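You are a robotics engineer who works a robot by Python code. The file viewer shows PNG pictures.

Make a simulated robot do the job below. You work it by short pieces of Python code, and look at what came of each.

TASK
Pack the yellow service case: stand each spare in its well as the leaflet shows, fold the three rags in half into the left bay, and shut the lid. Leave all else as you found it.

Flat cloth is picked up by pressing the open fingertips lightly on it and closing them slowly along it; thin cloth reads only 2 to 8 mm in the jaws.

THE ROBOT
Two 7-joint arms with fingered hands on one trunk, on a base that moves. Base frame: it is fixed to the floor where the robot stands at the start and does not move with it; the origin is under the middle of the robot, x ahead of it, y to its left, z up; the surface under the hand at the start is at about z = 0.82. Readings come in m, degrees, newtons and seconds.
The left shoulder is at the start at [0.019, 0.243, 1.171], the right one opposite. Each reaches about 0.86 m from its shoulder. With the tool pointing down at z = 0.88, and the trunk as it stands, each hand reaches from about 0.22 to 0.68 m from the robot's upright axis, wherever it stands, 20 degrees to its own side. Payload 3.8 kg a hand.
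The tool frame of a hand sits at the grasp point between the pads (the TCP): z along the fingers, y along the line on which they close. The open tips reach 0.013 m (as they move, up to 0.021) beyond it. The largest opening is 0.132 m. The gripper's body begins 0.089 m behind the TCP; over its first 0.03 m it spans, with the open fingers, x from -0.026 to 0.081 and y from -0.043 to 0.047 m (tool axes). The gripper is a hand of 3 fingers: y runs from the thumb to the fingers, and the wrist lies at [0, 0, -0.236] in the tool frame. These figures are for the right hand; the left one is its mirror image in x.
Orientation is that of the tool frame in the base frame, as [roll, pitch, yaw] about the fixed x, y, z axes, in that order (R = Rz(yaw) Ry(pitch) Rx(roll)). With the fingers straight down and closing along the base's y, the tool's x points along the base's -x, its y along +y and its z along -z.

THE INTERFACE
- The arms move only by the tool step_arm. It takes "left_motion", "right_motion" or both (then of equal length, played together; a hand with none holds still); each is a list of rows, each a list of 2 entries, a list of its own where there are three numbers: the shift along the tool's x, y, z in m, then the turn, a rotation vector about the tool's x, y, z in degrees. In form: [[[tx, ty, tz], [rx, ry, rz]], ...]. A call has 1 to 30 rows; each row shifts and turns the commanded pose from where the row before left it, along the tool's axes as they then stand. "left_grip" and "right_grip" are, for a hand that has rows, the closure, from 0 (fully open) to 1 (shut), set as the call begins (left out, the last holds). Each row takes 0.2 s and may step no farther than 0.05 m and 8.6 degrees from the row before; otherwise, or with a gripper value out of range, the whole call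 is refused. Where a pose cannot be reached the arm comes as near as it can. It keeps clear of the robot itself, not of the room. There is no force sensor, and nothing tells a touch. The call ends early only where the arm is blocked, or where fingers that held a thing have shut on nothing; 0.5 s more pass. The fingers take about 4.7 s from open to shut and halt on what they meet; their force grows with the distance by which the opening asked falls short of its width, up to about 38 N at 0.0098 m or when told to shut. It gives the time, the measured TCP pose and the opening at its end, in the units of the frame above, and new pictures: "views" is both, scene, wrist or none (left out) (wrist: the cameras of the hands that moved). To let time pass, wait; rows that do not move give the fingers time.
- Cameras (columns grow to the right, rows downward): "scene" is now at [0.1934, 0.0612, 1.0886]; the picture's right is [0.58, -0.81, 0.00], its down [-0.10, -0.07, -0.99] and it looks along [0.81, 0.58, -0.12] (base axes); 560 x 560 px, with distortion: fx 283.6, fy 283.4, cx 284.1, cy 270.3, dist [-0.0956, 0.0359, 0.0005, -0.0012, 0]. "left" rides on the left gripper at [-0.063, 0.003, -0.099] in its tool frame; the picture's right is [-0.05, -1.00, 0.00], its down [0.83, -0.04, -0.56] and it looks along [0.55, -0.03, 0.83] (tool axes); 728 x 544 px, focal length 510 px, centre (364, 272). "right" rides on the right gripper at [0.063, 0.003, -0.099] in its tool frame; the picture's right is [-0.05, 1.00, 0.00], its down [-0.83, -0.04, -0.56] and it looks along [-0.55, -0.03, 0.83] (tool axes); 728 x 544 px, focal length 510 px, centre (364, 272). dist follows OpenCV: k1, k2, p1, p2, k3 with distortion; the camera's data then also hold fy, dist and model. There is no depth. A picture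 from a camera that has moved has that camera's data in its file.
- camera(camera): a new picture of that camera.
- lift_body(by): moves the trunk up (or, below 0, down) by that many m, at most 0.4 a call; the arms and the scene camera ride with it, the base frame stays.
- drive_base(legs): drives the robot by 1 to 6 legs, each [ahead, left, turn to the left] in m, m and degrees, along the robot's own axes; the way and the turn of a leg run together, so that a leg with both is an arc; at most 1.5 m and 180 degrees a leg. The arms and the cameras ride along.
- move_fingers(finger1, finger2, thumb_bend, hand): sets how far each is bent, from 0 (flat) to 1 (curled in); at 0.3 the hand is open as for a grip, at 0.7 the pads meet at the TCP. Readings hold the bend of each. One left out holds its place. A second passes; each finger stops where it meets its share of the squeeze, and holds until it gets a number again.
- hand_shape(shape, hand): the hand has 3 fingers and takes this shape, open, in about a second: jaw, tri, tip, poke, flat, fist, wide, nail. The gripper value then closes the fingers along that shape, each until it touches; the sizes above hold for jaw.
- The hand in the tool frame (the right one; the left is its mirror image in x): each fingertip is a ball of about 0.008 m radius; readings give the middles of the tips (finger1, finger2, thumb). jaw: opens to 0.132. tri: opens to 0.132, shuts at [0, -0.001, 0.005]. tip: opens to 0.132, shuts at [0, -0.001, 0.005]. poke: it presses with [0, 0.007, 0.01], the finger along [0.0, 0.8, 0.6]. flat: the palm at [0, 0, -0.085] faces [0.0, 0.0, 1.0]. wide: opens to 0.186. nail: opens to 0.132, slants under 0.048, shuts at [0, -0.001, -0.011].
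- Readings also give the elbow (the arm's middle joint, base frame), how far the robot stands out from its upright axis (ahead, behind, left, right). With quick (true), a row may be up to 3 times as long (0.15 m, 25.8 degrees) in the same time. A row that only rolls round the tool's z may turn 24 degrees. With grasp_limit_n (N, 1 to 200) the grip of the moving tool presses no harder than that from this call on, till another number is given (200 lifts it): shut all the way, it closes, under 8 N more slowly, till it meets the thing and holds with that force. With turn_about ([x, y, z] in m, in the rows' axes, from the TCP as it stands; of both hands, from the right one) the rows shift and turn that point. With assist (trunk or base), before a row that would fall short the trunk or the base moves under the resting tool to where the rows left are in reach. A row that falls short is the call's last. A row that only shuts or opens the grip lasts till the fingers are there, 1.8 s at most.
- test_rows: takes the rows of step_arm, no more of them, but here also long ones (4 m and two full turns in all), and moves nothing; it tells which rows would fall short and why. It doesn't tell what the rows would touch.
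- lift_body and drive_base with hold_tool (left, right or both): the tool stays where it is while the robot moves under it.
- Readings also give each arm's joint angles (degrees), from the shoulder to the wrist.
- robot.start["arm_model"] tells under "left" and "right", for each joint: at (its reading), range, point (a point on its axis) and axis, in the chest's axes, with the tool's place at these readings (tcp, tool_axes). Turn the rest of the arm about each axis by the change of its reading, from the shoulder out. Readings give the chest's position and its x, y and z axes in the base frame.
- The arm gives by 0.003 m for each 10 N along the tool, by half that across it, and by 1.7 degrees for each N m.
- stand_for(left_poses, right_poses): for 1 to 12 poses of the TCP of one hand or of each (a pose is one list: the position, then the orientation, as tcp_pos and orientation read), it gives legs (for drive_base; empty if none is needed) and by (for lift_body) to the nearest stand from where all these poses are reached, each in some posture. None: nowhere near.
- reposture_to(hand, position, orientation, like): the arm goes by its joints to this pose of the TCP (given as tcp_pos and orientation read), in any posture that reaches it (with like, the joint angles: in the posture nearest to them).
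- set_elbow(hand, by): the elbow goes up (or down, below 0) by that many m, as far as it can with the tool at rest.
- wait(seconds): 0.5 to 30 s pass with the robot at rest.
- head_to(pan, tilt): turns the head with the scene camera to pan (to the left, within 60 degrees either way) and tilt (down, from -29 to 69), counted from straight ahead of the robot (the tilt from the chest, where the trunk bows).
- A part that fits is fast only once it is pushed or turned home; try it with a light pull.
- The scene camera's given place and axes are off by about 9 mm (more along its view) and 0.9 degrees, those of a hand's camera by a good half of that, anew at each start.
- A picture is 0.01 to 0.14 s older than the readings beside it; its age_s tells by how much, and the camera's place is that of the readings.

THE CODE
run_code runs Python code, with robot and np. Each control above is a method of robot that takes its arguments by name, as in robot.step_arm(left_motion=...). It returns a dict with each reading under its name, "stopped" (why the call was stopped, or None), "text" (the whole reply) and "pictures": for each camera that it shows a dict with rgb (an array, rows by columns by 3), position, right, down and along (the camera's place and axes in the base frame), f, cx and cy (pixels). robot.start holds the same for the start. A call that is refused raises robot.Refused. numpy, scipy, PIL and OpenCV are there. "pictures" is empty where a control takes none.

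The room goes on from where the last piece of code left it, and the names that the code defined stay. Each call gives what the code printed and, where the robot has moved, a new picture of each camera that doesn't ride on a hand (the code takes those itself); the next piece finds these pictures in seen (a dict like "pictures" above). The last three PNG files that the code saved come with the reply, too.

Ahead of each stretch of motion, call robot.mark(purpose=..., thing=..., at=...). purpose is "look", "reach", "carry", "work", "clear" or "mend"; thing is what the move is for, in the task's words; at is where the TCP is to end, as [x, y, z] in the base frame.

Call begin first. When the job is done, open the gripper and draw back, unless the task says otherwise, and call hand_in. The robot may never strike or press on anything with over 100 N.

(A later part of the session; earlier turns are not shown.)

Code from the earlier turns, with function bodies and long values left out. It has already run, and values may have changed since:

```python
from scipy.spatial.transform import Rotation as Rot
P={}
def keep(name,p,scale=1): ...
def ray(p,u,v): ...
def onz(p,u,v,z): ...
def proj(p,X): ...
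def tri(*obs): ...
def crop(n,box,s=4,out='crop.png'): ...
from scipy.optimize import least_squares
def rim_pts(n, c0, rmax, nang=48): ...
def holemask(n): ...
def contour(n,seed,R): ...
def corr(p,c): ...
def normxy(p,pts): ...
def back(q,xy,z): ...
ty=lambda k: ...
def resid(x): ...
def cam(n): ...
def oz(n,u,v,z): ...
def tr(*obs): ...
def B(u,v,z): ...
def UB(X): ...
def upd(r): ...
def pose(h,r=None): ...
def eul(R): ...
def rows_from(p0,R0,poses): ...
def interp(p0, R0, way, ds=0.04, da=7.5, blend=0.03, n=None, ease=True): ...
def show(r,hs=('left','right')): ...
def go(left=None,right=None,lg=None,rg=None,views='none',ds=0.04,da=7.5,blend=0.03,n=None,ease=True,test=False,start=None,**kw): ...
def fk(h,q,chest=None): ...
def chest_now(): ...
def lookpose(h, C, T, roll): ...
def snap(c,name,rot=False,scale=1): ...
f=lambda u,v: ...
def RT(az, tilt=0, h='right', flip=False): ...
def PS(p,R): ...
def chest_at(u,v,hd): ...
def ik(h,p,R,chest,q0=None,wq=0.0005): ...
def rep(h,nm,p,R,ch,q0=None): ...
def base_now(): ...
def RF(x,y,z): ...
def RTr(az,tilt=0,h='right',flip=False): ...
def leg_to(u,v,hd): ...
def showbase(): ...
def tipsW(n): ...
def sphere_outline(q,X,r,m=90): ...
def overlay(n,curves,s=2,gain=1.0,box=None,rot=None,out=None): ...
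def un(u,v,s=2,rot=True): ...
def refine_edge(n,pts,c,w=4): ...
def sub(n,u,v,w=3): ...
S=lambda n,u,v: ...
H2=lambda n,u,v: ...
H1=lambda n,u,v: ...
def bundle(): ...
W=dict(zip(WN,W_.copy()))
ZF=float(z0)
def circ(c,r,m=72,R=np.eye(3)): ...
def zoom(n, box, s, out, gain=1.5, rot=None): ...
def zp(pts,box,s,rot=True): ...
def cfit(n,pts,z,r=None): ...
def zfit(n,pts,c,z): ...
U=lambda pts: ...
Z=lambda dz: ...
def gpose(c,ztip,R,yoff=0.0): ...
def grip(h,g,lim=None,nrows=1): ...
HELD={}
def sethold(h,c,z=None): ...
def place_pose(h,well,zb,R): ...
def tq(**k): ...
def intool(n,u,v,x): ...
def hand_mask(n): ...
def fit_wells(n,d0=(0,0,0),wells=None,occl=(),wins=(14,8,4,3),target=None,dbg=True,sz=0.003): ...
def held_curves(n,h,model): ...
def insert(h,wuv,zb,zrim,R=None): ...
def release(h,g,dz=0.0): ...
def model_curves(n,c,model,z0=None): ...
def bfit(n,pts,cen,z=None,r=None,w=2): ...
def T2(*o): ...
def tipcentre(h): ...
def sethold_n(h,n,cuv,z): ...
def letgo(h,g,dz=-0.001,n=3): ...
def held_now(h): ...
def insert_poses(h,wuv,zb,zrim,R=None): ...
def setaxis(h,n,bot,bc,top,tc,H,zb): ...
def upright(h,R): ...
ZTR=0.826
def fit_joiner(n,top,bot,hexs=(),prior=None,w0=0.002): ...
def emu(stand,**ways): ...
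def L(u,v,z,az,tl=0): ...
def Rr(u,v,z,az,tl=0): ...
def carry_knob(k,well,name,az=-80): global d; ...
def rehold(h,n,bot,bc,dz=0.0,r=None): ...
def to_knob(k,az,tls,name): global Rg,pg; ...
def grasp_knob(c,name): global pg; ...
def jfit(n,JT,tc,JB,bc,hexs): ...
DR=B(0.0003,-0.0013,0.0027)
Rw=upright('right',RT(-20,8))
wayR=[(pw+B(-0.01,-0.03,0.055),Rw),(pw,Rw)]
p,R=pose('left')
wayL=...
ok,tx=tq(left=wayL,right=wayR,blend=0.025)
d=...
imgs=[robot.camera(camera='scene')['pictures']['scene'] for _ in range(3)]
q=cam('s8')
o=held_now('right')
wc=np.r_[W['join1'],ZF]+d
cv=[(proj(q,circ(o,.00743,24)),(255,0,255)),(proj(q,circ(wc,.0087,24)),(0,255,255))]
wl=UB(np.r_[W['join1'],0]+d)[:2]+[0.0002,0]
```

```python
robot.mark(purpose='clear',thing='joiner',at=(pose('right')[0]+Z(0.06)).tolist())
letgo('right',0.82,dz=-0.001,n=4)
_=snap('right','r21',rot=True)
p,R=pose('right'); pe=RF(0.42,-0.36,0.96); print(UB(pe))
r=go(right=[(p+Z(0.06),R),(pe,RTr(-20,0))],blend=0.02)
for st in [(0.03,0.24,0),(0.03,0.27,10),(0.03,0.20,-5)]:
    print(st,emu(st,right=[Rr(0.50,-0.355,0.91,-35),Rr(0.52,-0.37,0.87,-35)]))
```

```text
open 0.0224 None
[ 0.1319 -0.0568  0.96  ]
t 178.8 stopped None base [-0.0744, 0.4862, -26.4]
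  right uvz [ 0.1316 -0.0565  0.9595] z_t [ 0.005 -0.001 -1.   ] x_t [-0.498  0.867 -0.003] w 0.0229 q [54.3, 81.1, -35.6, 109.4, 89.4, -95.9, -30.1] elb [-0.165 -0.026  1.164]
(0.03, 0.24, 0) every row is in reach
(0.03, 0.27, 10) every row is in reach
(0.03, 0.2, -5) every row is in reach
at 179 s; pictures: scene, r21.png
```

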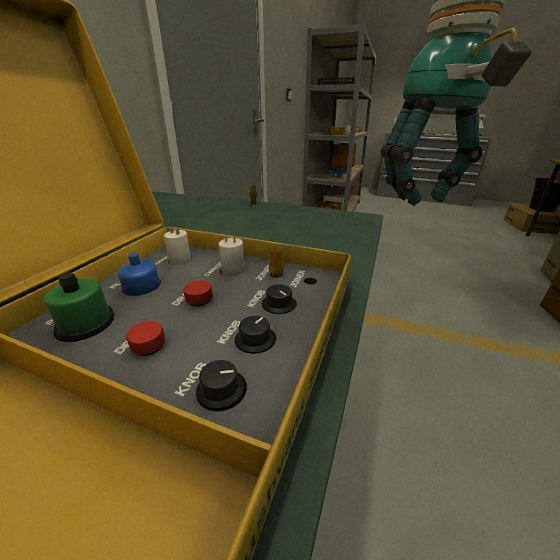

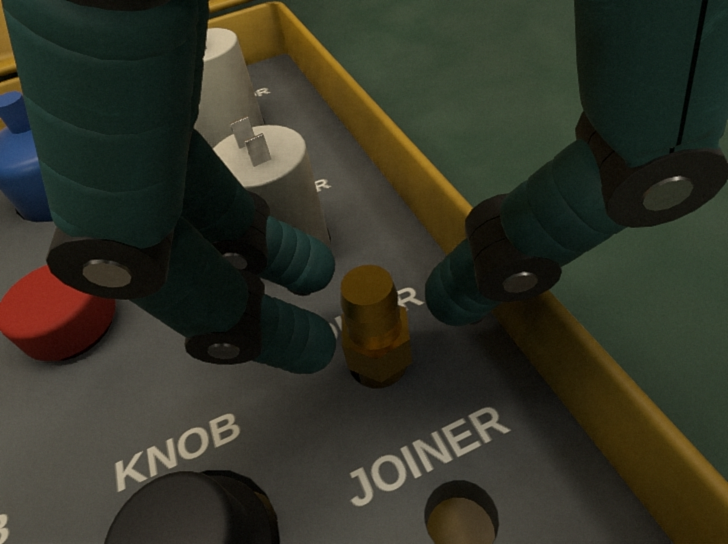

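```python
cj2=B(0.5125,-0.3635,0)[:2]
robot.mark(purpose='reach',thing='joiner',at=np.r_[cj2,0.87].tolist())
r=upd(robot.drive_base(legs=[leg_to(0.03,0.24,0)])); show(r); showbase()
Rg=RT(-35,0); pg=gpose(cj2,ZTR+0.040,Rg,0.0025); ph=pg+B(-0.012,0.008,0.034)
way=[(ph+B(-0.02,0.04,0.03),Rg),(ph,Rg)]
ok,tx=tq(right=way+[(pg,Rg)]); print(tx)
if ok:
    r=go(right=way,rg=0.75)
    _=snap('right','r22',rot=True); zoom('r22',(230,200,530,440),4,'z1.png',1.8)
    _=snap('left','l29',rot=True)
```

```text
t 181.6 stopped None base [-0.0251, 0.2424, 14.5]
  left uvz [0.336  0.5619 0.9811] z_t [-0.005  0.002 -1.   ] x_t [ 0.432 -0.902 -0.003] w 0.0367 q [60.1, 97.7, -43.8, 135.7, -79.7, 85.3, 81.2] elb [0.146 0.789 1.238]
  right uvz [ 0.4535 -0.1169  0.96  ] z_t [ 0.004  0.    -1.   ] x_t [-0.944  0.331 -0.003] w 0.0229 q [54.4, 81.0, -35.6, 109.2, 89.3, -96.0, -30.2] elb [ 0.208 -0.287  1.164]
base uv [0.0347 0.2412 0.    ] hd 0.40000000000000036
every row is in reach
t 183.7 stopped None base [-0.0249, 0.2421, 14.5]
  right uvz [ 0.4992 -0.3582  0.9045] z_t [-0.     0.002 -1.   ] x_t [-0.821  0.571  0.002] w 0.0317 q [51.5, 78.8, -36.6, 59.8, 84.6, -89.4, -63.7] elb [ 0.21  -0.286  1.147]
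at 184 s; pictures: scene, r22.png, z1.png, l29.png
```

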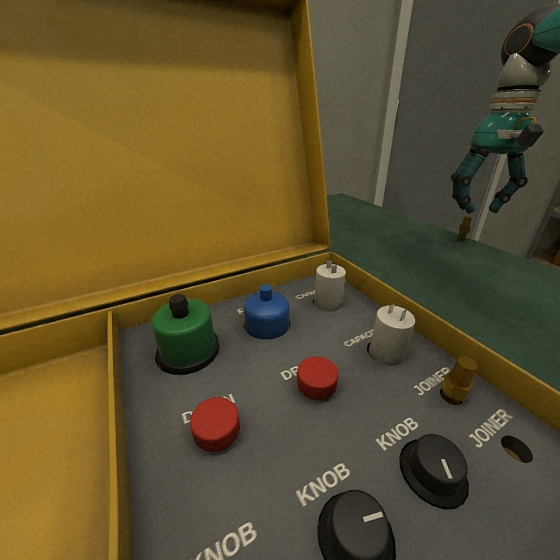

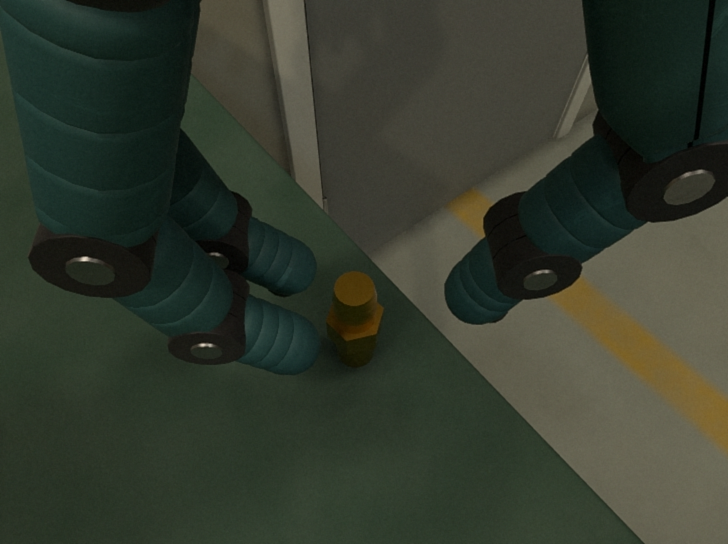

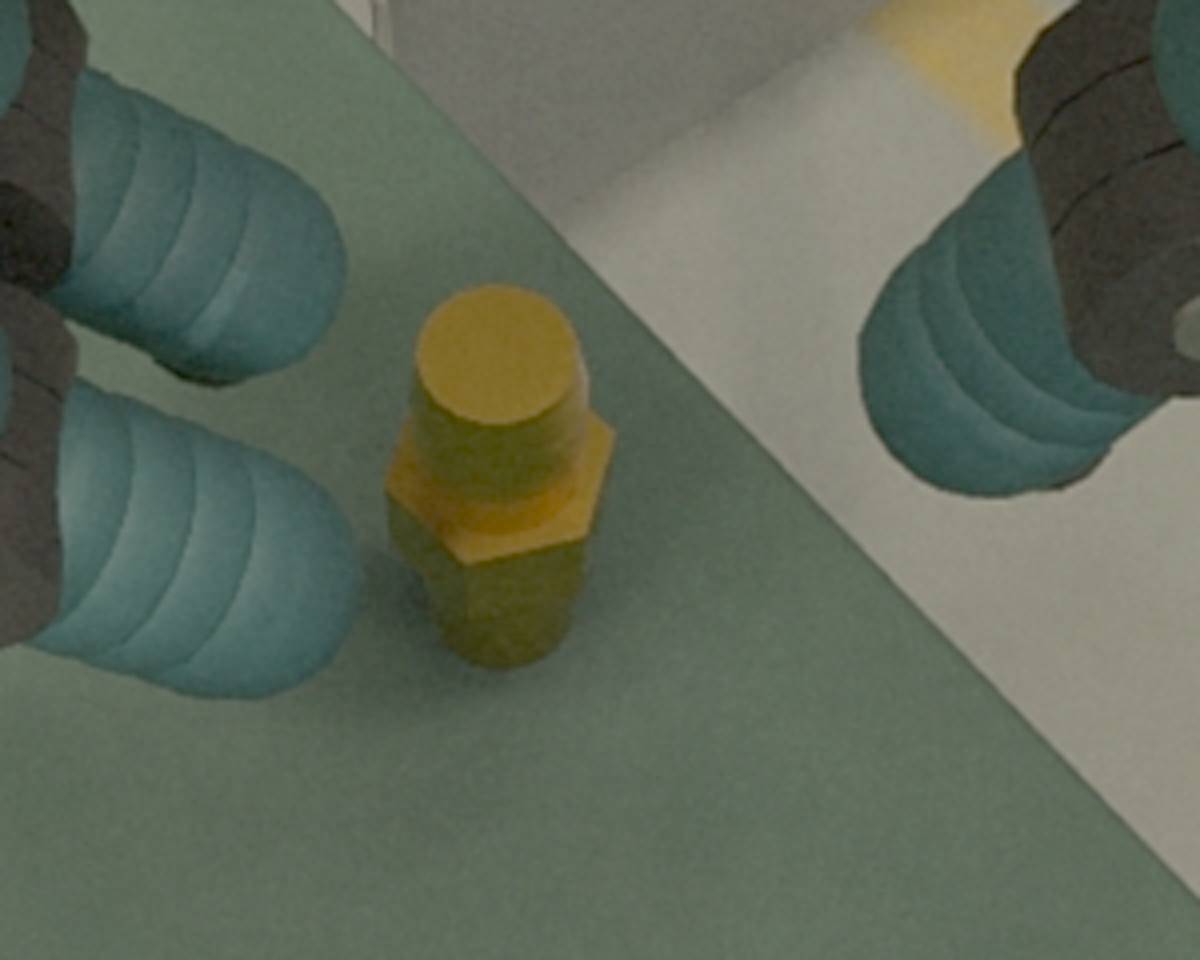

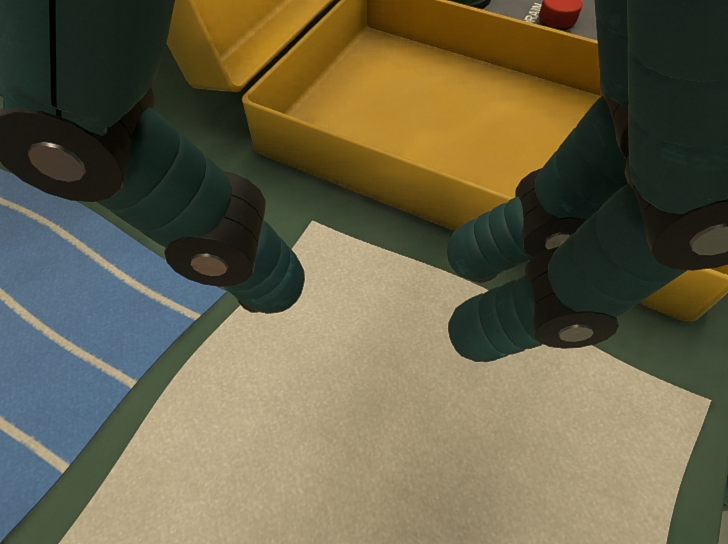

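```python
bx=np.array([230,200,530,440])
top=refine_edge('r22',zp([(416,358),(432,312),(465,290),(497,284),(535,292),(565,317),(577,358),(550,407),(497,425),(443,408)],bx,4),zp([(497,355)],bx,4)[0],1)
bot=refine_edge('r22',zp([(440,635),(460,657),(480,665),(502,668),(530,663),(555,648),(570,627)],bx,4),zp([(503,603)],bx,4)[0],1.2)
hx=np.array([zp([a],bx,4)[0] for a in [(386,484),(463,563),(585,538),(615,433)]])
for z in (0.822,0.824,0.826):
    for nm,pts,h_ in (('top',top,.048),('bot',bot,0),('hex',hx,.030)):
        c,r_,e=cfit('r22',pts,z+h_); print(z,nm,UB(np.r_[c,0])[:2],round(r_,5),round(e,4))
_=overlay('r22',[(sphere_outline(cam('r22'),X,0.008),(255,255,0)) for X in tipsW('r22')],gain=1.6)
```

```text
0.822 top [ 0.5215 -0.3665] 0.00683 0.0002
0.822 bot [ 0.5213 -0.3659] 0.00757 0.0001
0.822 hex [ 0.521  -0.3663] 0.01074 0.0
0.824 top [ 0.5205 -0.3658] 0.00674 0.0002
0.824 bot [ 0.5205 -0.3654] 0.00749 0.0001
0.824 hex [ 0.5202 -0.3656] 0.01061 0.0
0.826 top [ 0.5195 -0.3651] 0.00665 0.0002
0.826 bot [ 0.5198 -0.3648] 0.00742 0.0001
0.826 hex [ 0.5193 -0.365 ] 0.01048 0.0
at 184 s; pictures: ov_r22.png
```

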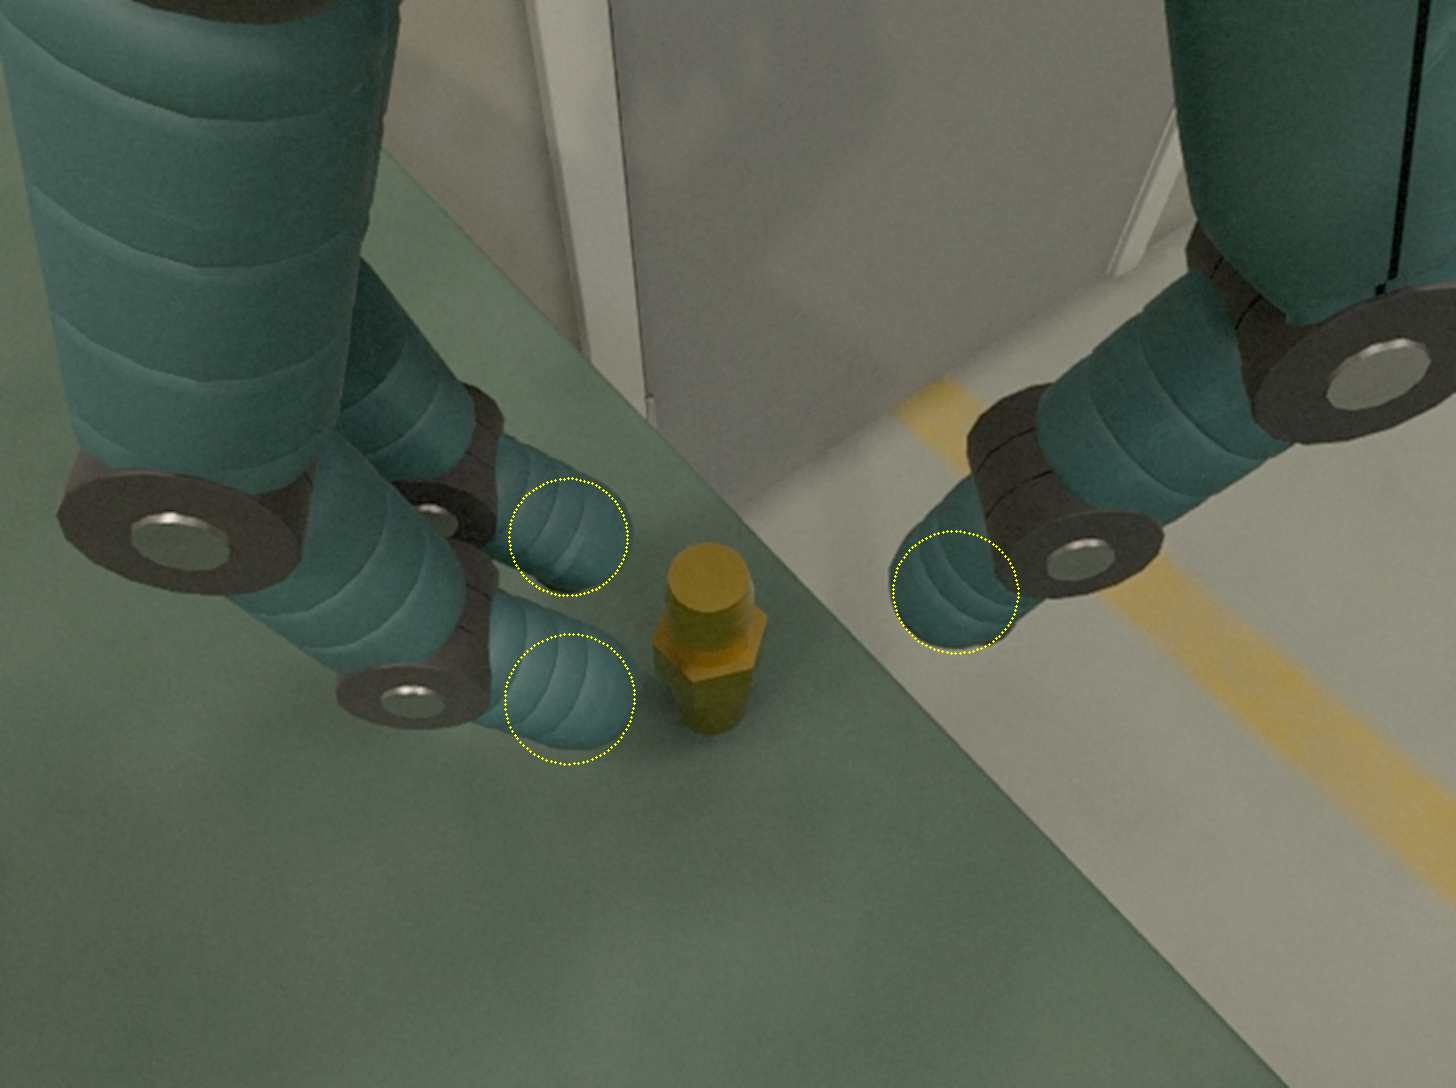

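```python
cj2=B(0.5192,-0.3648,0)[:2]; pg=gpose(cj2,0.8255+0.0395,Rg,0.0022)
r=go(right=[(pg+Z(0.018),Rg),(pg,Rg)],ds=0.018,blend=0.006)
print(UB(pg))
_=snap('right','r23',rot=True); zoom('r23',(230,180,530,420),4,'z1.png',1.8)
```

```text
t 185.1 stopped None base [-0.0249, 0.2421, 14.5]
  right uvz [ 0.5185 -0.3668  0.8705] z_t [-0. -0. -1.] x_t [-0.816  0.578 -0.   ] w 0.0317 q [55.0, 72.1, -38.6, 48.5, 80.7, -87.0, -68.6] elb [ 0.237 -0.267  1.127]
[ 0.5179 -0.3666  0.87  ]
at 185 s; pictures: scene, r23.png, z1.png
```

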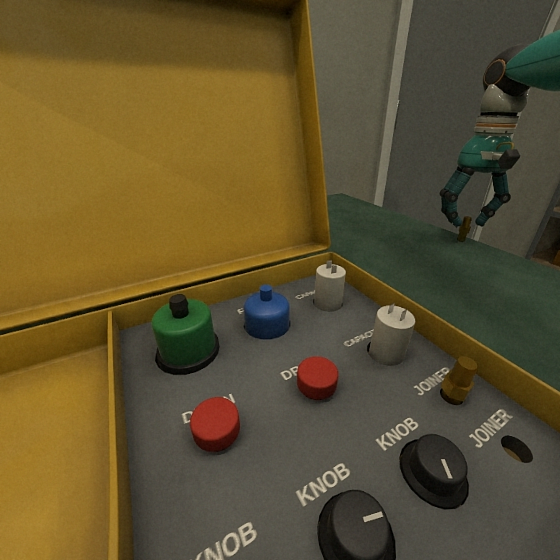

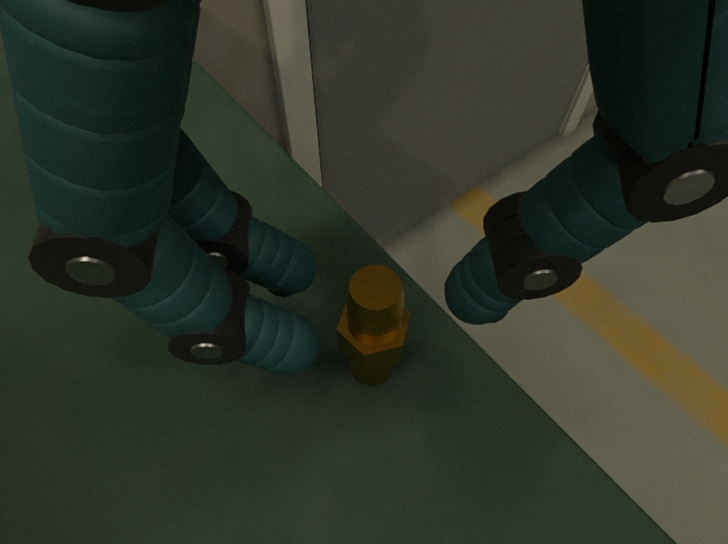

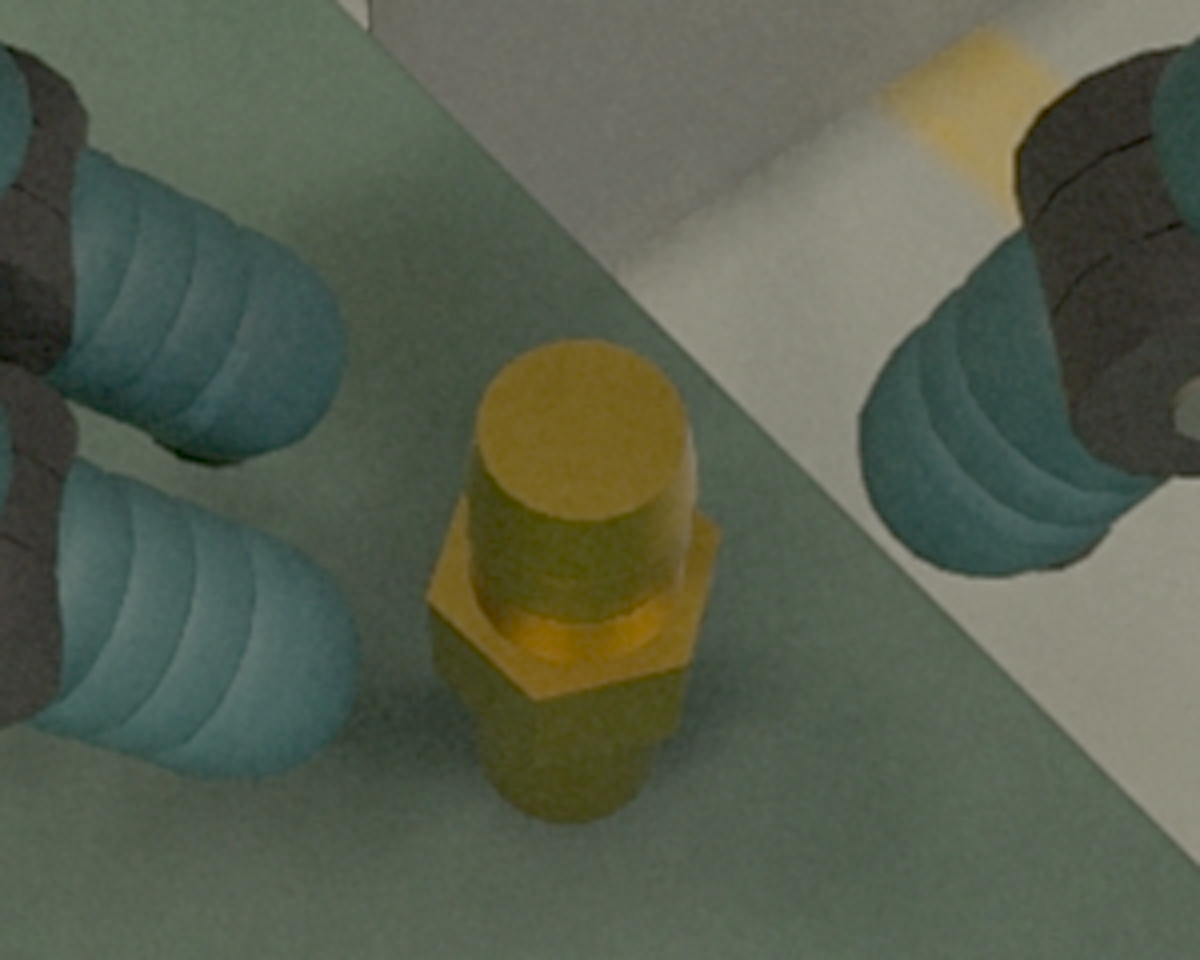

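```python
bx=np.array([230,180,530,420])
top=refine_edge('r23',zp([(477,432),(497,376),(540,347),(582,340),(630,349),(670,380),(687,435),(650,497),(582,520),(512,497)],bx,4),zp([(582,430)],bx,4)[0],1)
bot=refine_edge('r23',zp([(487,775),(510,803),(540,818),(570,822),(605,814),(632,795),(650,768)],bx,4),zp([(568,740)],bx,4)[0],1.2)
J=fit_joiner('r23',top,bot,[(zp([a],bx,4)[0],.030) for a in [(428,596),(535,699),(688,665),(720,528)]]); print(J, J['o']+J['a']*0.0395)
```

```text
bottom [ 0.5196 -0.3656  0.8256] axis [-0.006 -0.008  1.   ] lean 0.6 rms 0.6 tips r [0.0259 0.0266 0.0272] h [0.0387 0.0398 0.0408]
{'o': array([-0.0003,  0.0016,  0.0449]), 'a': array([ 0.0001, -0.0097, -1.    ])} [-0.0003  0.0012  0.0054]
at 185 s; pictures: none, as the robot has not moved
```

```python
r=grip('right',1.0,7.5); tipcentre('right')
_=snap('right','r24',rot=True); zoom('r24',(230,180,530,420),4,'z1.png',1.8)
```

```text
t 187.0 None w 0.0031 [[0.0119, 0.0098, 0.0051], [-0.0118, 0.0076, 0.0048], [0.0001, -0.0108, 0.0039]] [ 0.518  -0.3671  0.8703]
tip circle [0.0006 0.0026] 0.0053930086457324635 [ 0.519  -0.3647  0.8653]
at 187 s; pictures: scene, r24.png, z1.png
```

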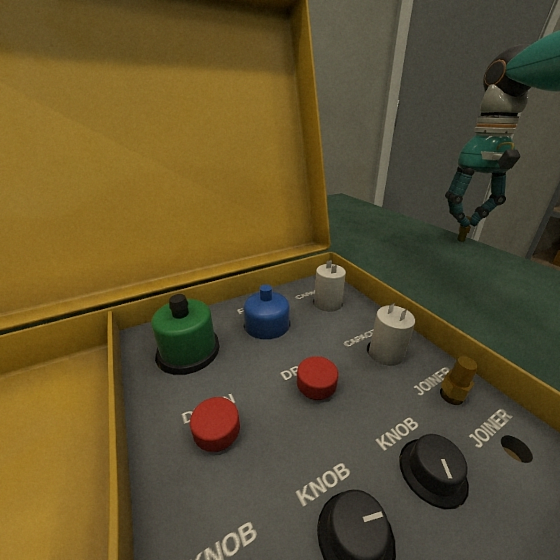

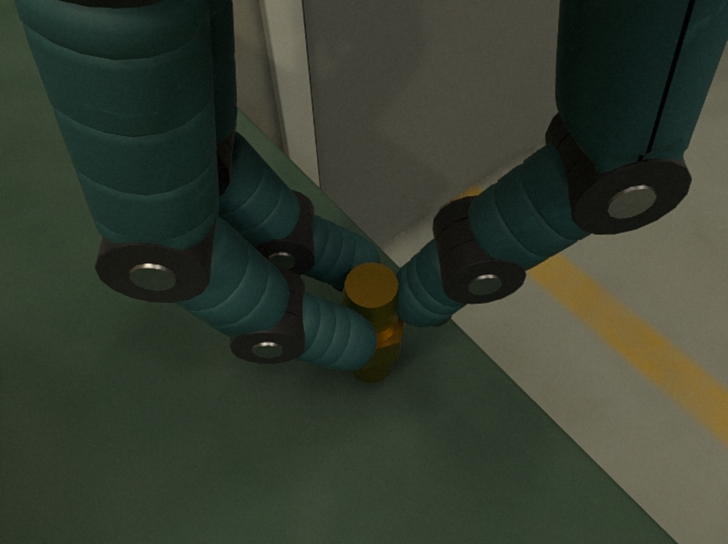

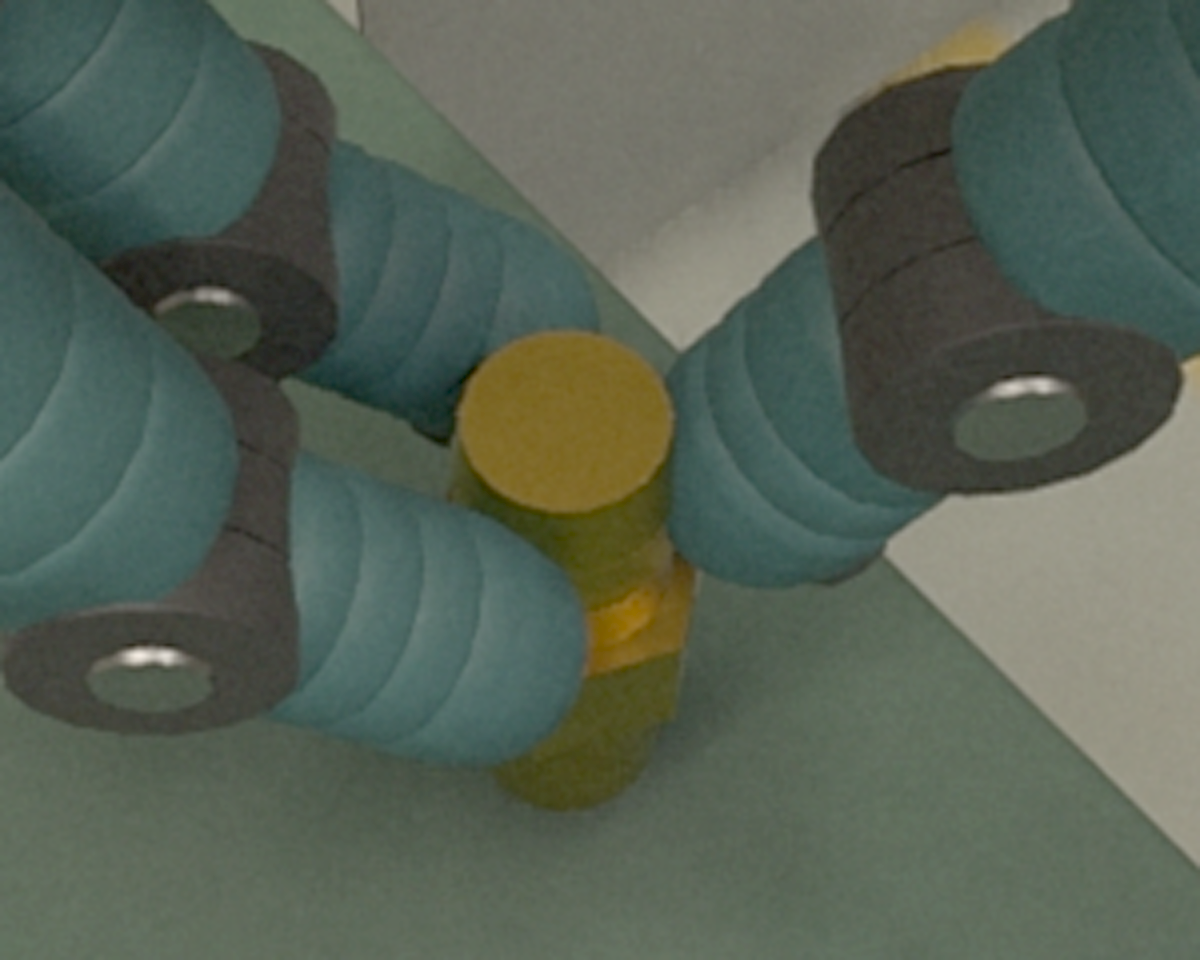

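```python
JT=[(459,420),(478,367),(520,338),(565,330),(615,340),(655,372),(673,422),(635,490),(565,513),(495,490)]; JB=[(497,772),(515,793),(540,805),(568,809),(600,803),(625,787),(645,762)]
HELD['right']=jfit('r24',JT,(566,421),JB,(568,728),[((682,652),.030),((674,718),.0178)])
p,R=pose('right'); pe=RF(0.33,-0.46,0.97)
robot.mark(purpose='carry',thing='joiner',at=B(0.251,0.008,0.878).tolist())
r=go(right=[(p+Z(0.05),R),(pe,RTr(-25,0))],blend=0.02)
print('white',UB(oz('l0',341,311,0.822)),UB(oz('l0',124,343,0.822)),UB(oz('l29',*un(711,401,1),0.822)),UB(oz('l29',*un(312,221,1),0.822)),'orange',UB(oz('l0',95,351,0.822)),UB(oz('s5',*un(146,663,2,False),0.822)),UB(oz('s2',*un(82,446,2,False),0.822)))
def lean(R,du,dv):
    # lean the top of the hand toward (du,dv), in degrees
    return Rot.from_rotvec(np.radians(B(-dv,du,0))).as_matrix()@R
def pair(u,v,z,phi,s=0.19,lL=(0,0),lR=(0,0),dz=0.0):
    e=np.array([np.cos(np.radians(phi)),np.sin(np.radians(phi)),0])*s/2; c=np.array([u,v,z])
    RL=lean(RT(phi-180,0,'left'),*lL); RR=lean(RT(phi,0,'right'),*lR)
    return (B(*(c+e))-0.005*RL[:,2],RL),(B(*(c-e))-0.005*RR[:,2]+Z(dz),RR)
def seq(prs): return dict(left=[a for a,b in prs],right=[b for a,b in prs])
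def toBay(u,v,lL): return [pair(u,v,0.90,90),pair(u,v,0.83,90),pair(u,v,0.97,90),pair(0.35,0.53,0.97,40,lL=(lL[0]/2,lL[1]/2)),pair(0.35,0.47,0.97,0,lL=lL),pair(0.355,0.38,0.95,0,lL=lL),pair(0.36,0.27,0.865,0,lL=lL)]
for st in [(-0.07,0.52,0),(-0.05,0.48,-10),(-0.10,0.55,-10),(-0.08,0.50,-20),(-0.10,0.50,0)]:
    print(st)
    for lL in [(-10,0),(-14,12)]: print('  white',lL,emu(st,**seq(toBay(0.32,0.572,lL))))
    print('  orange',emu(st,**seq([pair(0.32,0.7,0.92,90),pair(0.32,0.855,0.90,90),pair(0.32,0.855,0.83,90)])))
```

```text
bottom [ 0.5198 -0.3664  0.8267] axis [-0.008  0.019  1.   ] lean 1.2 rms 0.75 tips r [0.0145 0.0127 0.0129] h [0.0388 0.0387 0.0396]
t 189.1 stopped None base [-0.0249, 0.2421, 14.5]
  right uvz [ 0.3672 -0.2163  0.969 ] z_t [-0. -0. -1.] x_t [-0.909  0.416  0.   ] w 0.0034 q [29.5, 113.7, -29.7, 115.8, 107.3, -71.4, -43.2] elb [ 0.093 -0.298  1.292]
white [0.1861 0.453  0.822 ] [0.1931 0.6998 0.822 ] [0.1881 0.4549 0.822 ] [0.4391 0.4475 0.822 ] orange [0.1889 0.7371 0.822 ] [0.4427 0.7342 0.822 ] [0.4452 0.9755 0.822 ]
(-0.07, 0.52, 0)
  white (-10, 0) left hand would fall short: row 7 (row 7: the arm is stretched; short by 0.07 m and 0.0 degrees; the last pose is in reach with the trunk moved by -0.15 m; with assist the robot looks for a place from
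  white (-14, 12) every row is in reach
  orange every row is in reach
(-0.05, 0.48, -10)
  white (-10, 0) every row is in reach
  white (-14, 12) every row is in reach
  orange right hand would fall short: row 2, 3 (row 2: joint 2 at its end (1 is at the shoulder); short by 0.038 m and 0.0 degrees; no clear posture reaches the last pose from here; it does with the base 0.0 m
(-0.1, 0.55, -10)
  white (-10, 0) left hand would fall short: row 7 (row 7: the arm is stretched; short by 0.08 m and 0.0 degrees; no clear posture reaches the last pose from here; it does with the base 0.1 m ahead and 0.0 to the left
  white (-14, 12) left hand would fall short: row 7 (row 7: the arm is stretched; short by 0.012 m and 0.0 degrees; the last pose is in reach with the trunk moved by -0.15 m; with assist the robot looks for a place fro
  orange right hand would fall short: row 3 (row 3: joint 2 at its end (1 is at the shoulder); short by 0.047 m and 0.0 degrees; the last pose is in reach with the trunk moved by -0.3 m; with assist the robot 
(-0.08, 0.5, -20)
  white (-10, 0) every row is in reach
  white (-14, 12) every row is in reach
  orange right hand would fall short: row 2, 3 (row 2: joint 2 at its end (1 is at the shoulder); short by 0.079 m and 0.0 degrees; no clear posture reaches the last pose from here; it does with the base 0.071
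(-0.1, 0.5, 0)
  white (-10, 0) left hand would fall short: row 7 (row 7: the arm is stretched; short by 0.085 m and 0.0 degrees; no clear posture reaches the last pose from here; it does with the base 0.071 m ahead and -0.071 to th
  white (-14, 12) left hand would fall short: row 7 (row 7: the arm is stretched; short by 0.012 m and 0.0 degrees; the last pose is in reach with the trunk moved by -0.05 m; with assist the robot looks for a place fro
  orange right hand would fall short: row 2, 3 (row 2: joint 2 at its end (1 is at the shoulder); short by 0.007 m and 0.0 degrees; the last pose is in reach with the trunk moved by -0.05 m; with assist the ro
at 189 s; pictures: scene
```

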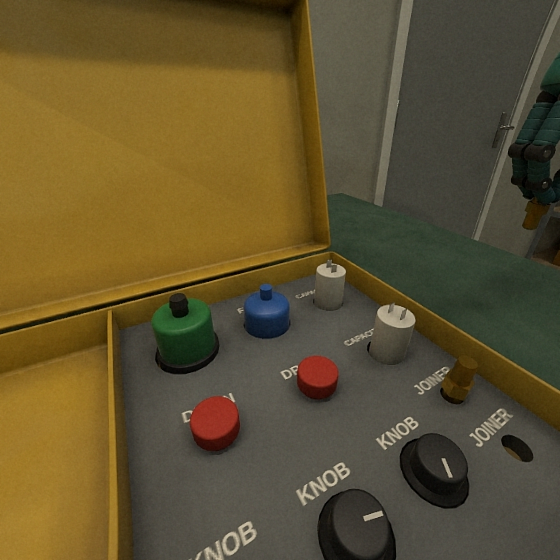

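```python
def okq(st,prs): return emu(st,**seq(prs))[:60]
for st in [(-0.07,0.52,0),(-0.06,0.52,0),(-0.06,0.53,0),(-0.06,0.51,3),(-0.05,0.52,-2),(-0.05,0.53,2)]:
    print(st)
    print('  bay',okq(st,toBay(0.315,0.572,(-14,12))+[pair(0.365,0.26,0.855,0,lL=(-14,12))]))
    print('  orange',okq(st,[pair(0.315,0.7,0.92,90),pair(0.315,0.865,0.90,90),pair(0.315,0.865,0.825,90)]))
```

```text
(-0.07, 0.52, 0)
  bay left hand would fall short: row 8 (row 8: the arm is stretch
  orange every row is in reach
(-0.06, 0.52, 0)
  bay left hand would fall short: row 8 (row 8: the arm is stretch
  orange every row is in reach
(-0.06, 0.53, 0)
  bay left hand would fall short: row 8 (row 8: the arm is stretch
  orange every row is in reach
(-0.06, 0.51, 3)
  bay left hand would fall short: row 8 (row 8: joint 2 at its end
  orange every row is in reach
(-0.05, 0.52, -2)
  bay every row is in reach
  orange every row is in reach
(-0.05, 0.53, 2)
  bay left hand would fall short: row 8 (row 8: joint 2 at its end
  orange every row is in reach
at 189 s; pictures: scene
```

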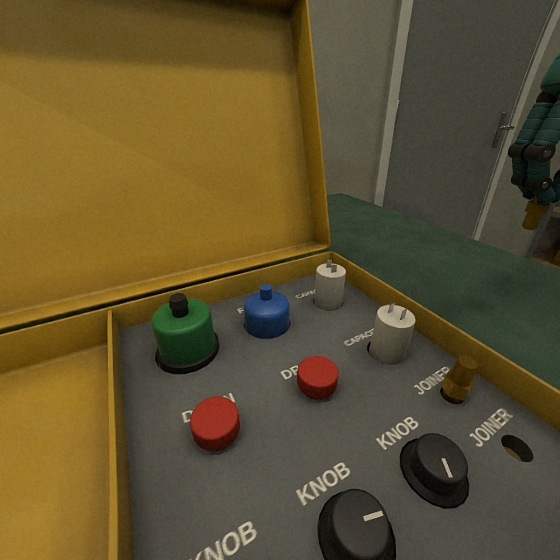

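```python
r=upd(robot.drive_base(legs=[leg_to(-0.05,0.52,-2)])); show(r); showbase()
DR=B(0.0008,0.0,0.003)
Rw=upright('right',RT(-12,0)); pw=place_pose('right',W['join2']+DR[:2],ZF+0.015,Rw)
way=[(pw+Z(0.04),Rw),(pw,Rw)]
ok,tx=tq(right=way,blend=0.015); print(tx)
if ok:
    r=go(right=way,blend=0.015)
    _=snap('right','r25',rot=True)
    d,cv=fit_wells('r25',d0=DR,wells=['join2'],occl=[[(670,520),(820,520),(790,740),(775,760),(744,771),(712,760),(695,740)]],target='join2',sz=0.003,wins=(20,10,5,3))
    _=overlay('r25',cv+held_curves('r25','right',[(0,.00743),(.048,.0066)]),gain=1.7)
    zoom('r25',(230,180,530,420),4,'z1.png',1.8)
```

```text
t 192.2 stopped None base [-0.1774, 0.493, 11.8]
  left uvz [0.2655 0.8249 0.9816] z_t [-0.005  0.003 -1.   ] x_t [ 0.392 -0.92  -0.005] w 0.0367 q [60.1, 97.9, -43.6, 135.7, -79.6, 85.3, 81.2] elb [0.085 1.062 1.238]
  right uvz [0.2614 0.0467 0.9685] z_t [-0.002  0.001 -1.   ] x_t [-0.889  0.457  0.002] w 0.0026 q [29.5, 113.7, -29.7, 115.7, 107.3, -71.5, -43.4] elb [-0.017 -0.021  1.292]
base uv [-0.052   0.5214  0.    ] hd -2.299999999999999
every row is in reach
t 193.5 stopped None base [-0.1776, 0.4933, 11.8]
  right uvz [0.2507 0.0068 0.9011] z_t [-0.014  0.019 -1.   ] x_t [-0.978  0.206  0.017] w 0.0026 q [24.5, 110.3, -36.9, 109.8, 104.1, -63.0, -65.9] elb [-0.012 -0.029  1.269]
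r25 shift uvz mm [1.7 1.7 1. ] {'join2': 23}
held bottom [0.2515 0.0091 0.8575] lean 0.3
at 193 s; pictures: scene, r25.png, ov_r25.png, z1.png
```

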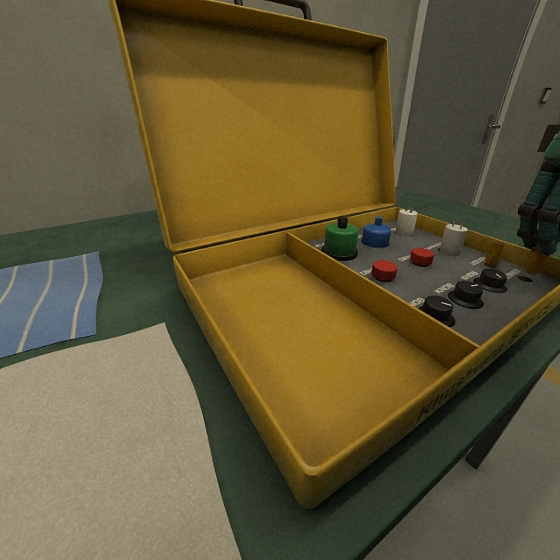

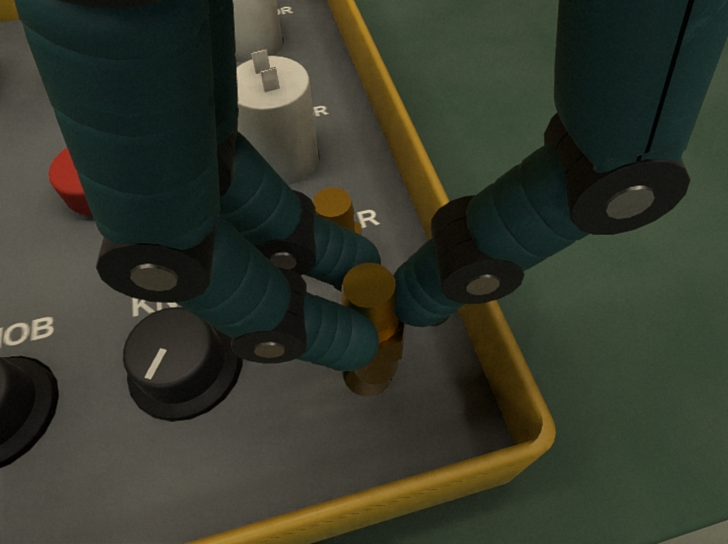

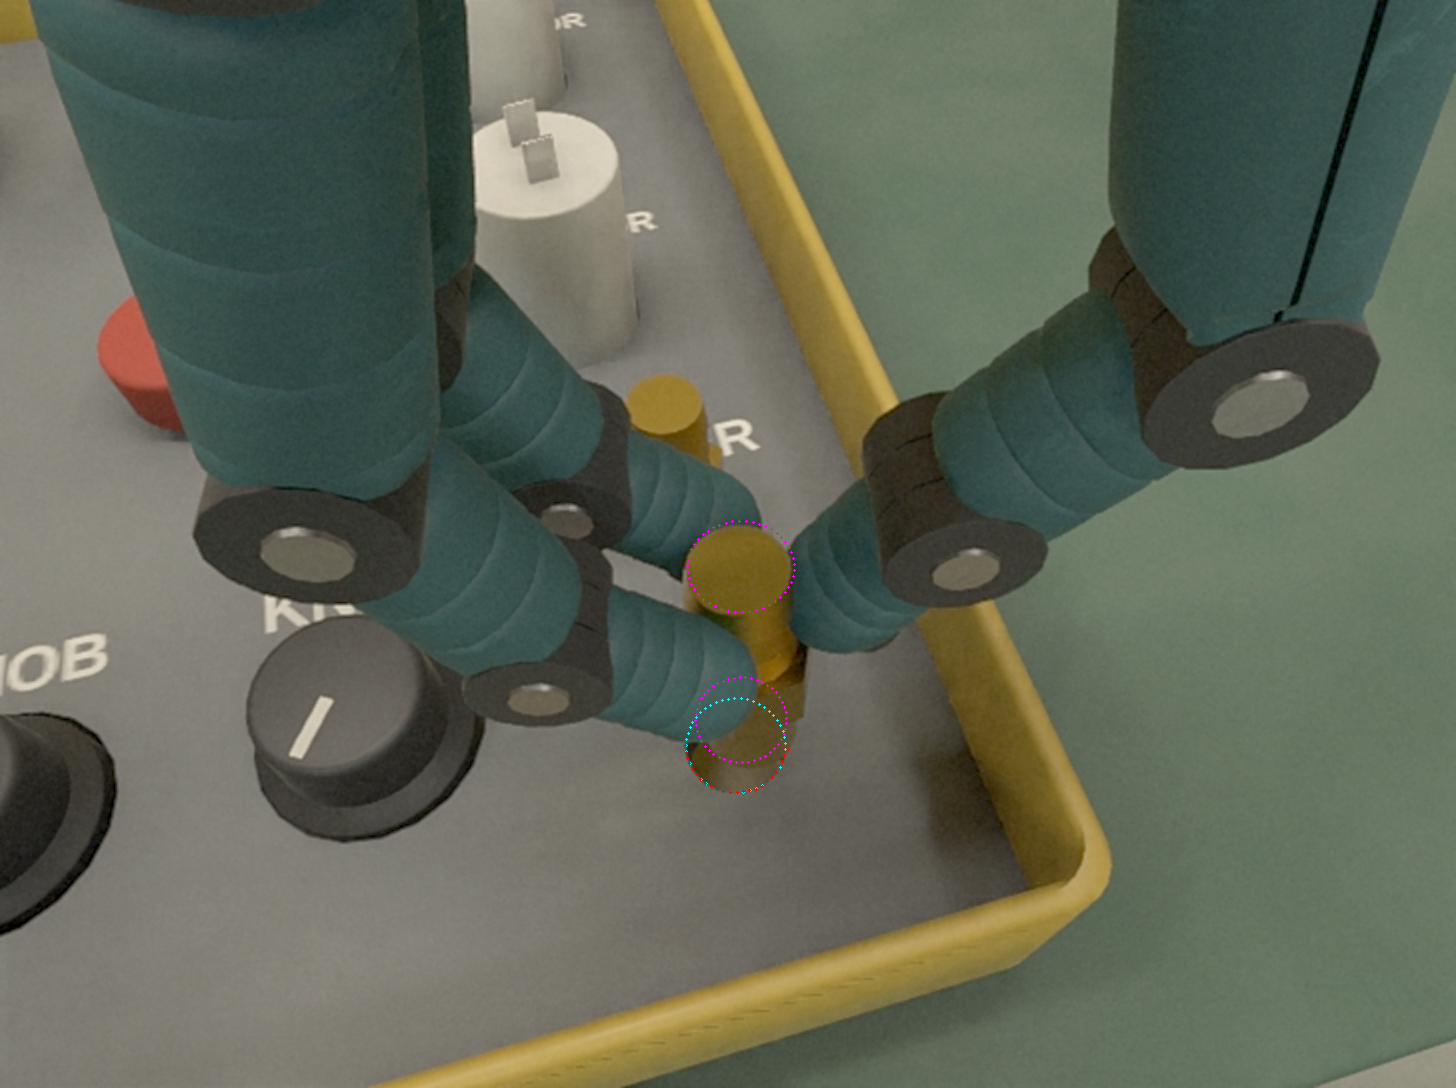

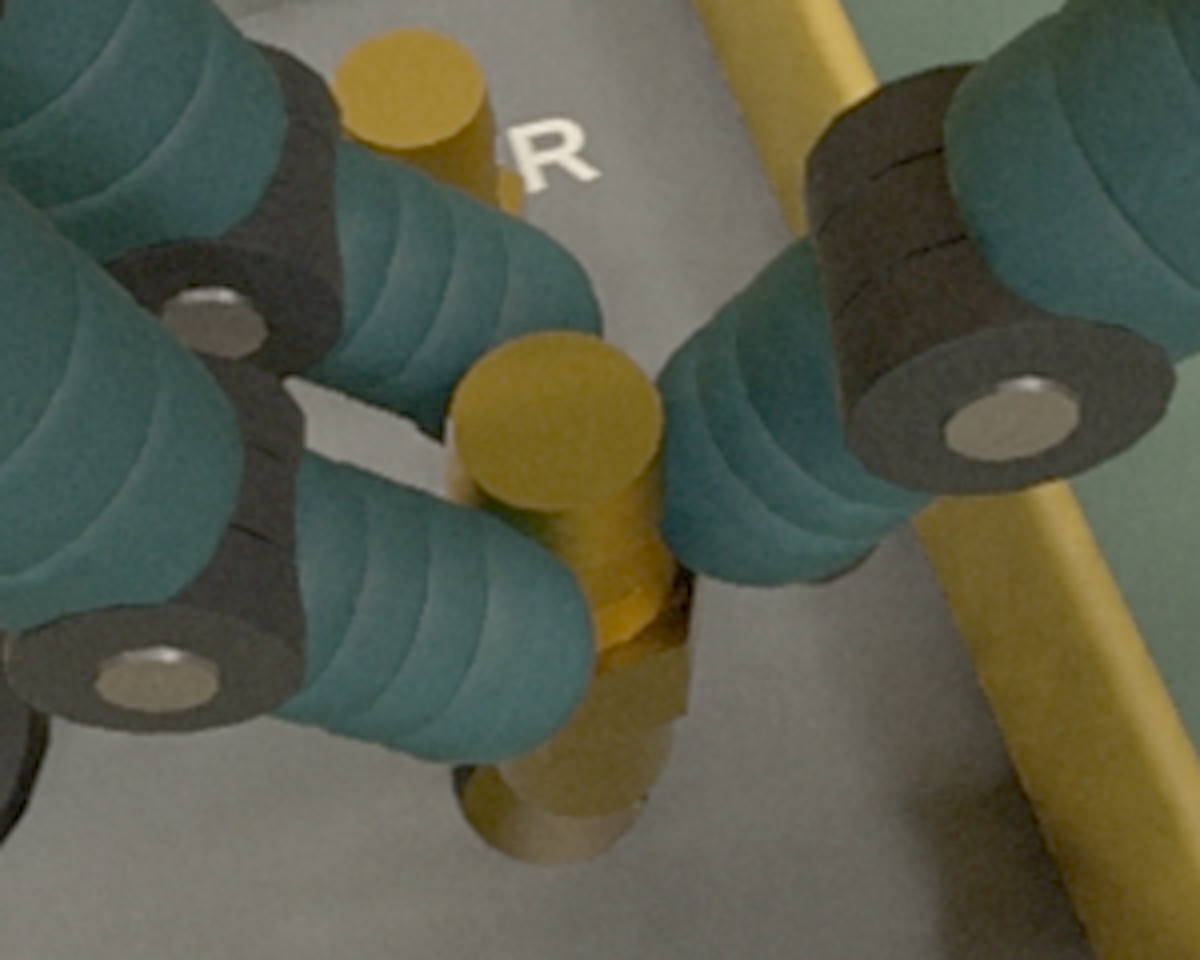

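```python
JT=[(451,421),(470,368),(512,339),(557,331),(607,341),(646,373),(663,422),(626,489),(556,512),(487,490)]; JB=[(505,778),(525,799),(552,811),(582,816),(615,810),(642,793),(664,765)]
HELD['right']=jfit('r25',JT,(557,421),JB,(583,735),[((690,640),.030),((686,712),.0178)])
for dz in (0.0,0.002,0.004):
    print(dz)
    bfit('r25',[(258,778),(275,812),(310,835),(350,842),(400,831),(445,800),(478,750)],(365,740),ZF+dz)
    bfit('r25',[(60,714),(95,735),(115,780),(108,840),(75,885),(20,925)],(0,820),ZF+dz)
    c,r_,e=cfit('r25',refine_edge('r25',zp([(452,785),(462,815),(485,842),(520,858),(555,863),(595,855),(625,835),(645,800)],bx,4),zp([(552,770)],bx,4)[0],1),ZF+dz); print('  join2',UB(np.r_[c,0]),r_,e)
print([UB(np.r_[W[k],0])[:2] for k in ('knob3','knob2','join2')])
imgs=[robot.camera(camera='scene')['pictures']['scene'] for _ in range(3)]
P['s9']=dict(imgs[0]); P['s9']['rgb']=np.mean([i['rgb'] for i in imgs],0).astype(np.uint8)
q=cam('s9'); o=held_now('right'); wc=np.r_[W['join2'],ZF]+d
cv=[(proj(q,circ(o,.00743,24)),(255,0,255)),(proj(q,circ(wc,.0087,24)),(0,255,255))]
_=overlay('s9',cv,s=20,gain=2.0,box=(505,245,555,292))
```

```text
bottom [0.2501 0.0078 0.8569] axis [0.026 0.031 0.999] lean 2.3 rms 0.81 tips r [0.0133 0.013  0.013 ] h [0.04   0.0401 0.0397]
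0.0
r25 uv [0.2738 0.0719] r 0.0204 e 0.0001
r25 uv [0.2738 0.1363] r 0.0205 e 0.0001
  join2 [0.2533 0.0096 0.    ] 0.008867802675001807 0.0001170488001755246
0.002
r25 uv [0.2728 0.0714] r 0.0201 e 0.0001
r25 uv [0.2728 0.135 ] r 0.0203 e 0.0001
  join2 [0.2526 0.0098 0.    ] 0.008764106129488101 0.00011568007659944375
0.004
r25 uv [0.2718 0.0708] r 0.0199 e 0.0001
r25 uv [0.2718 0.1337] r 0.0201 e 0.0001
  join2 [0.2518 0.01   0.    ] 0.00866040956949956 0.00011431135191326477
[array([0.2714, 0.0691]), array([0.2714, 0.1321]), array([0.2512, 0.008 ])]
at 193 s; pictures: ov_s9.png
```

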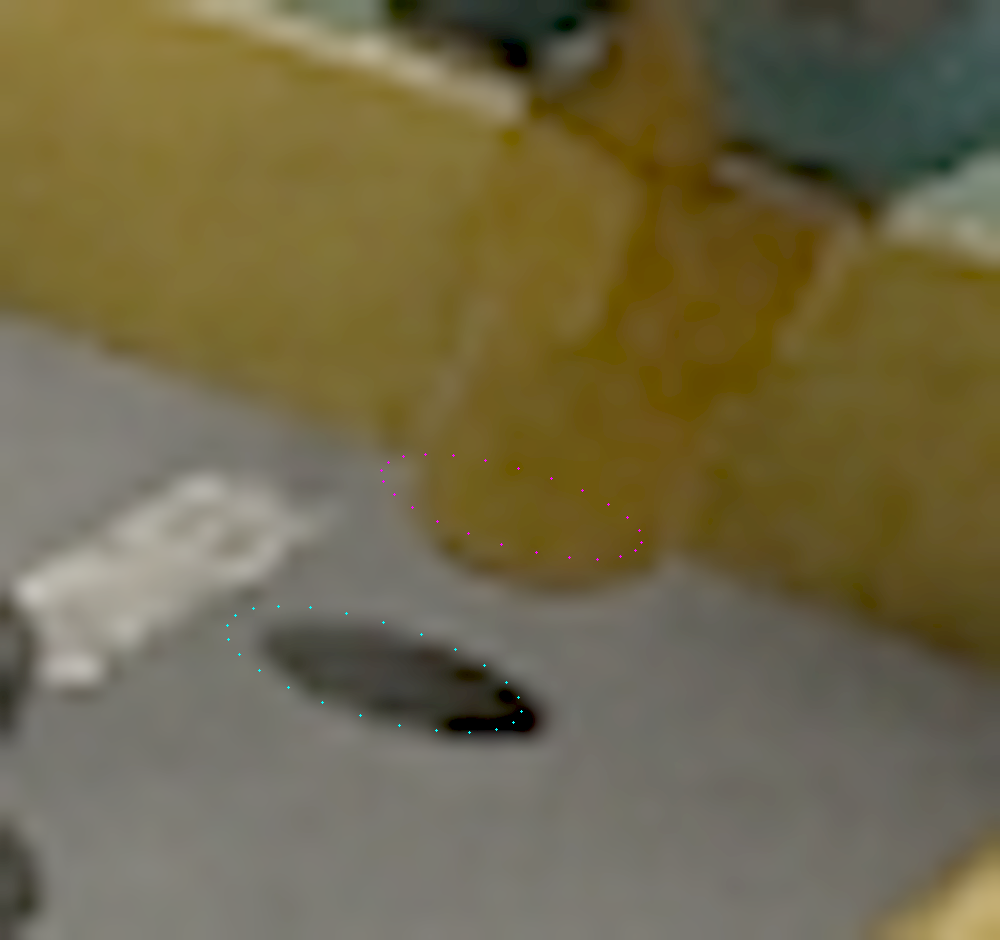

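```python
wc=B(0.2522,0.0099,ZF+0.003); o=held_now('right')
qh=cam('r25'); qs=cam('s9')
dh=(proj(qh,o)-proj(qh,wc))[0]; ds_=np.array([548-400,545-680])/20
print('model side offset',(proj(qs,o)-proj(qs,wc))[0],'seen',ds_)
f=lambda D:np.r_[((proj(qh,wc+D)-proj(qh,wc))[0]-dh)/0.7,((proj(qs,wc+D)-proj(qs,wc))[0]-ds_)/0.5]
s=least_squares(f,o-wc,x_scale=.001); print(UB(o-wc),UB(s.x),s.fun)
```

```text
model side offset [ 5.7882 -7.1529] seen [ 7.4  -6.75]
[-0.0021 -0.0021  0.0117] [-0.0027 -0.0019  0.0129] [-0.2714 -0.8235 -1.5185 -1.8159]
at 193 s; pictures: none, as the robot has not moved
```

```python
Ru=upright('right',pose('right')[1])
r=insert('right',(0.2527,0.0098),ZF+0.003-0.012,ZF+0.003,Ru)
_=snap('right','r26',rot=True); zoom('r26',(230,180,530,420),4,'z1.png',1.8)
```

```text
t 194.8 stopped None base [-0.1776, 0.4933, 11.8]
  right uvz [0.2525 0.0075 0.8776] z_t [ 0.012  0.042 -0.999] x_t [-0.978  0.208 -0.003] w 0.0026 q [22.9, 108.4, -38.3, 109.1, 103.0, -58.8, -66.6] elb [-0.011 -0.031  1.258]
want [0.2521 0.0074 0.8773] bottom at [0.2531 0.0095 0.8334]
at 195 s; pictures: scene, r26.png, z1.png
```

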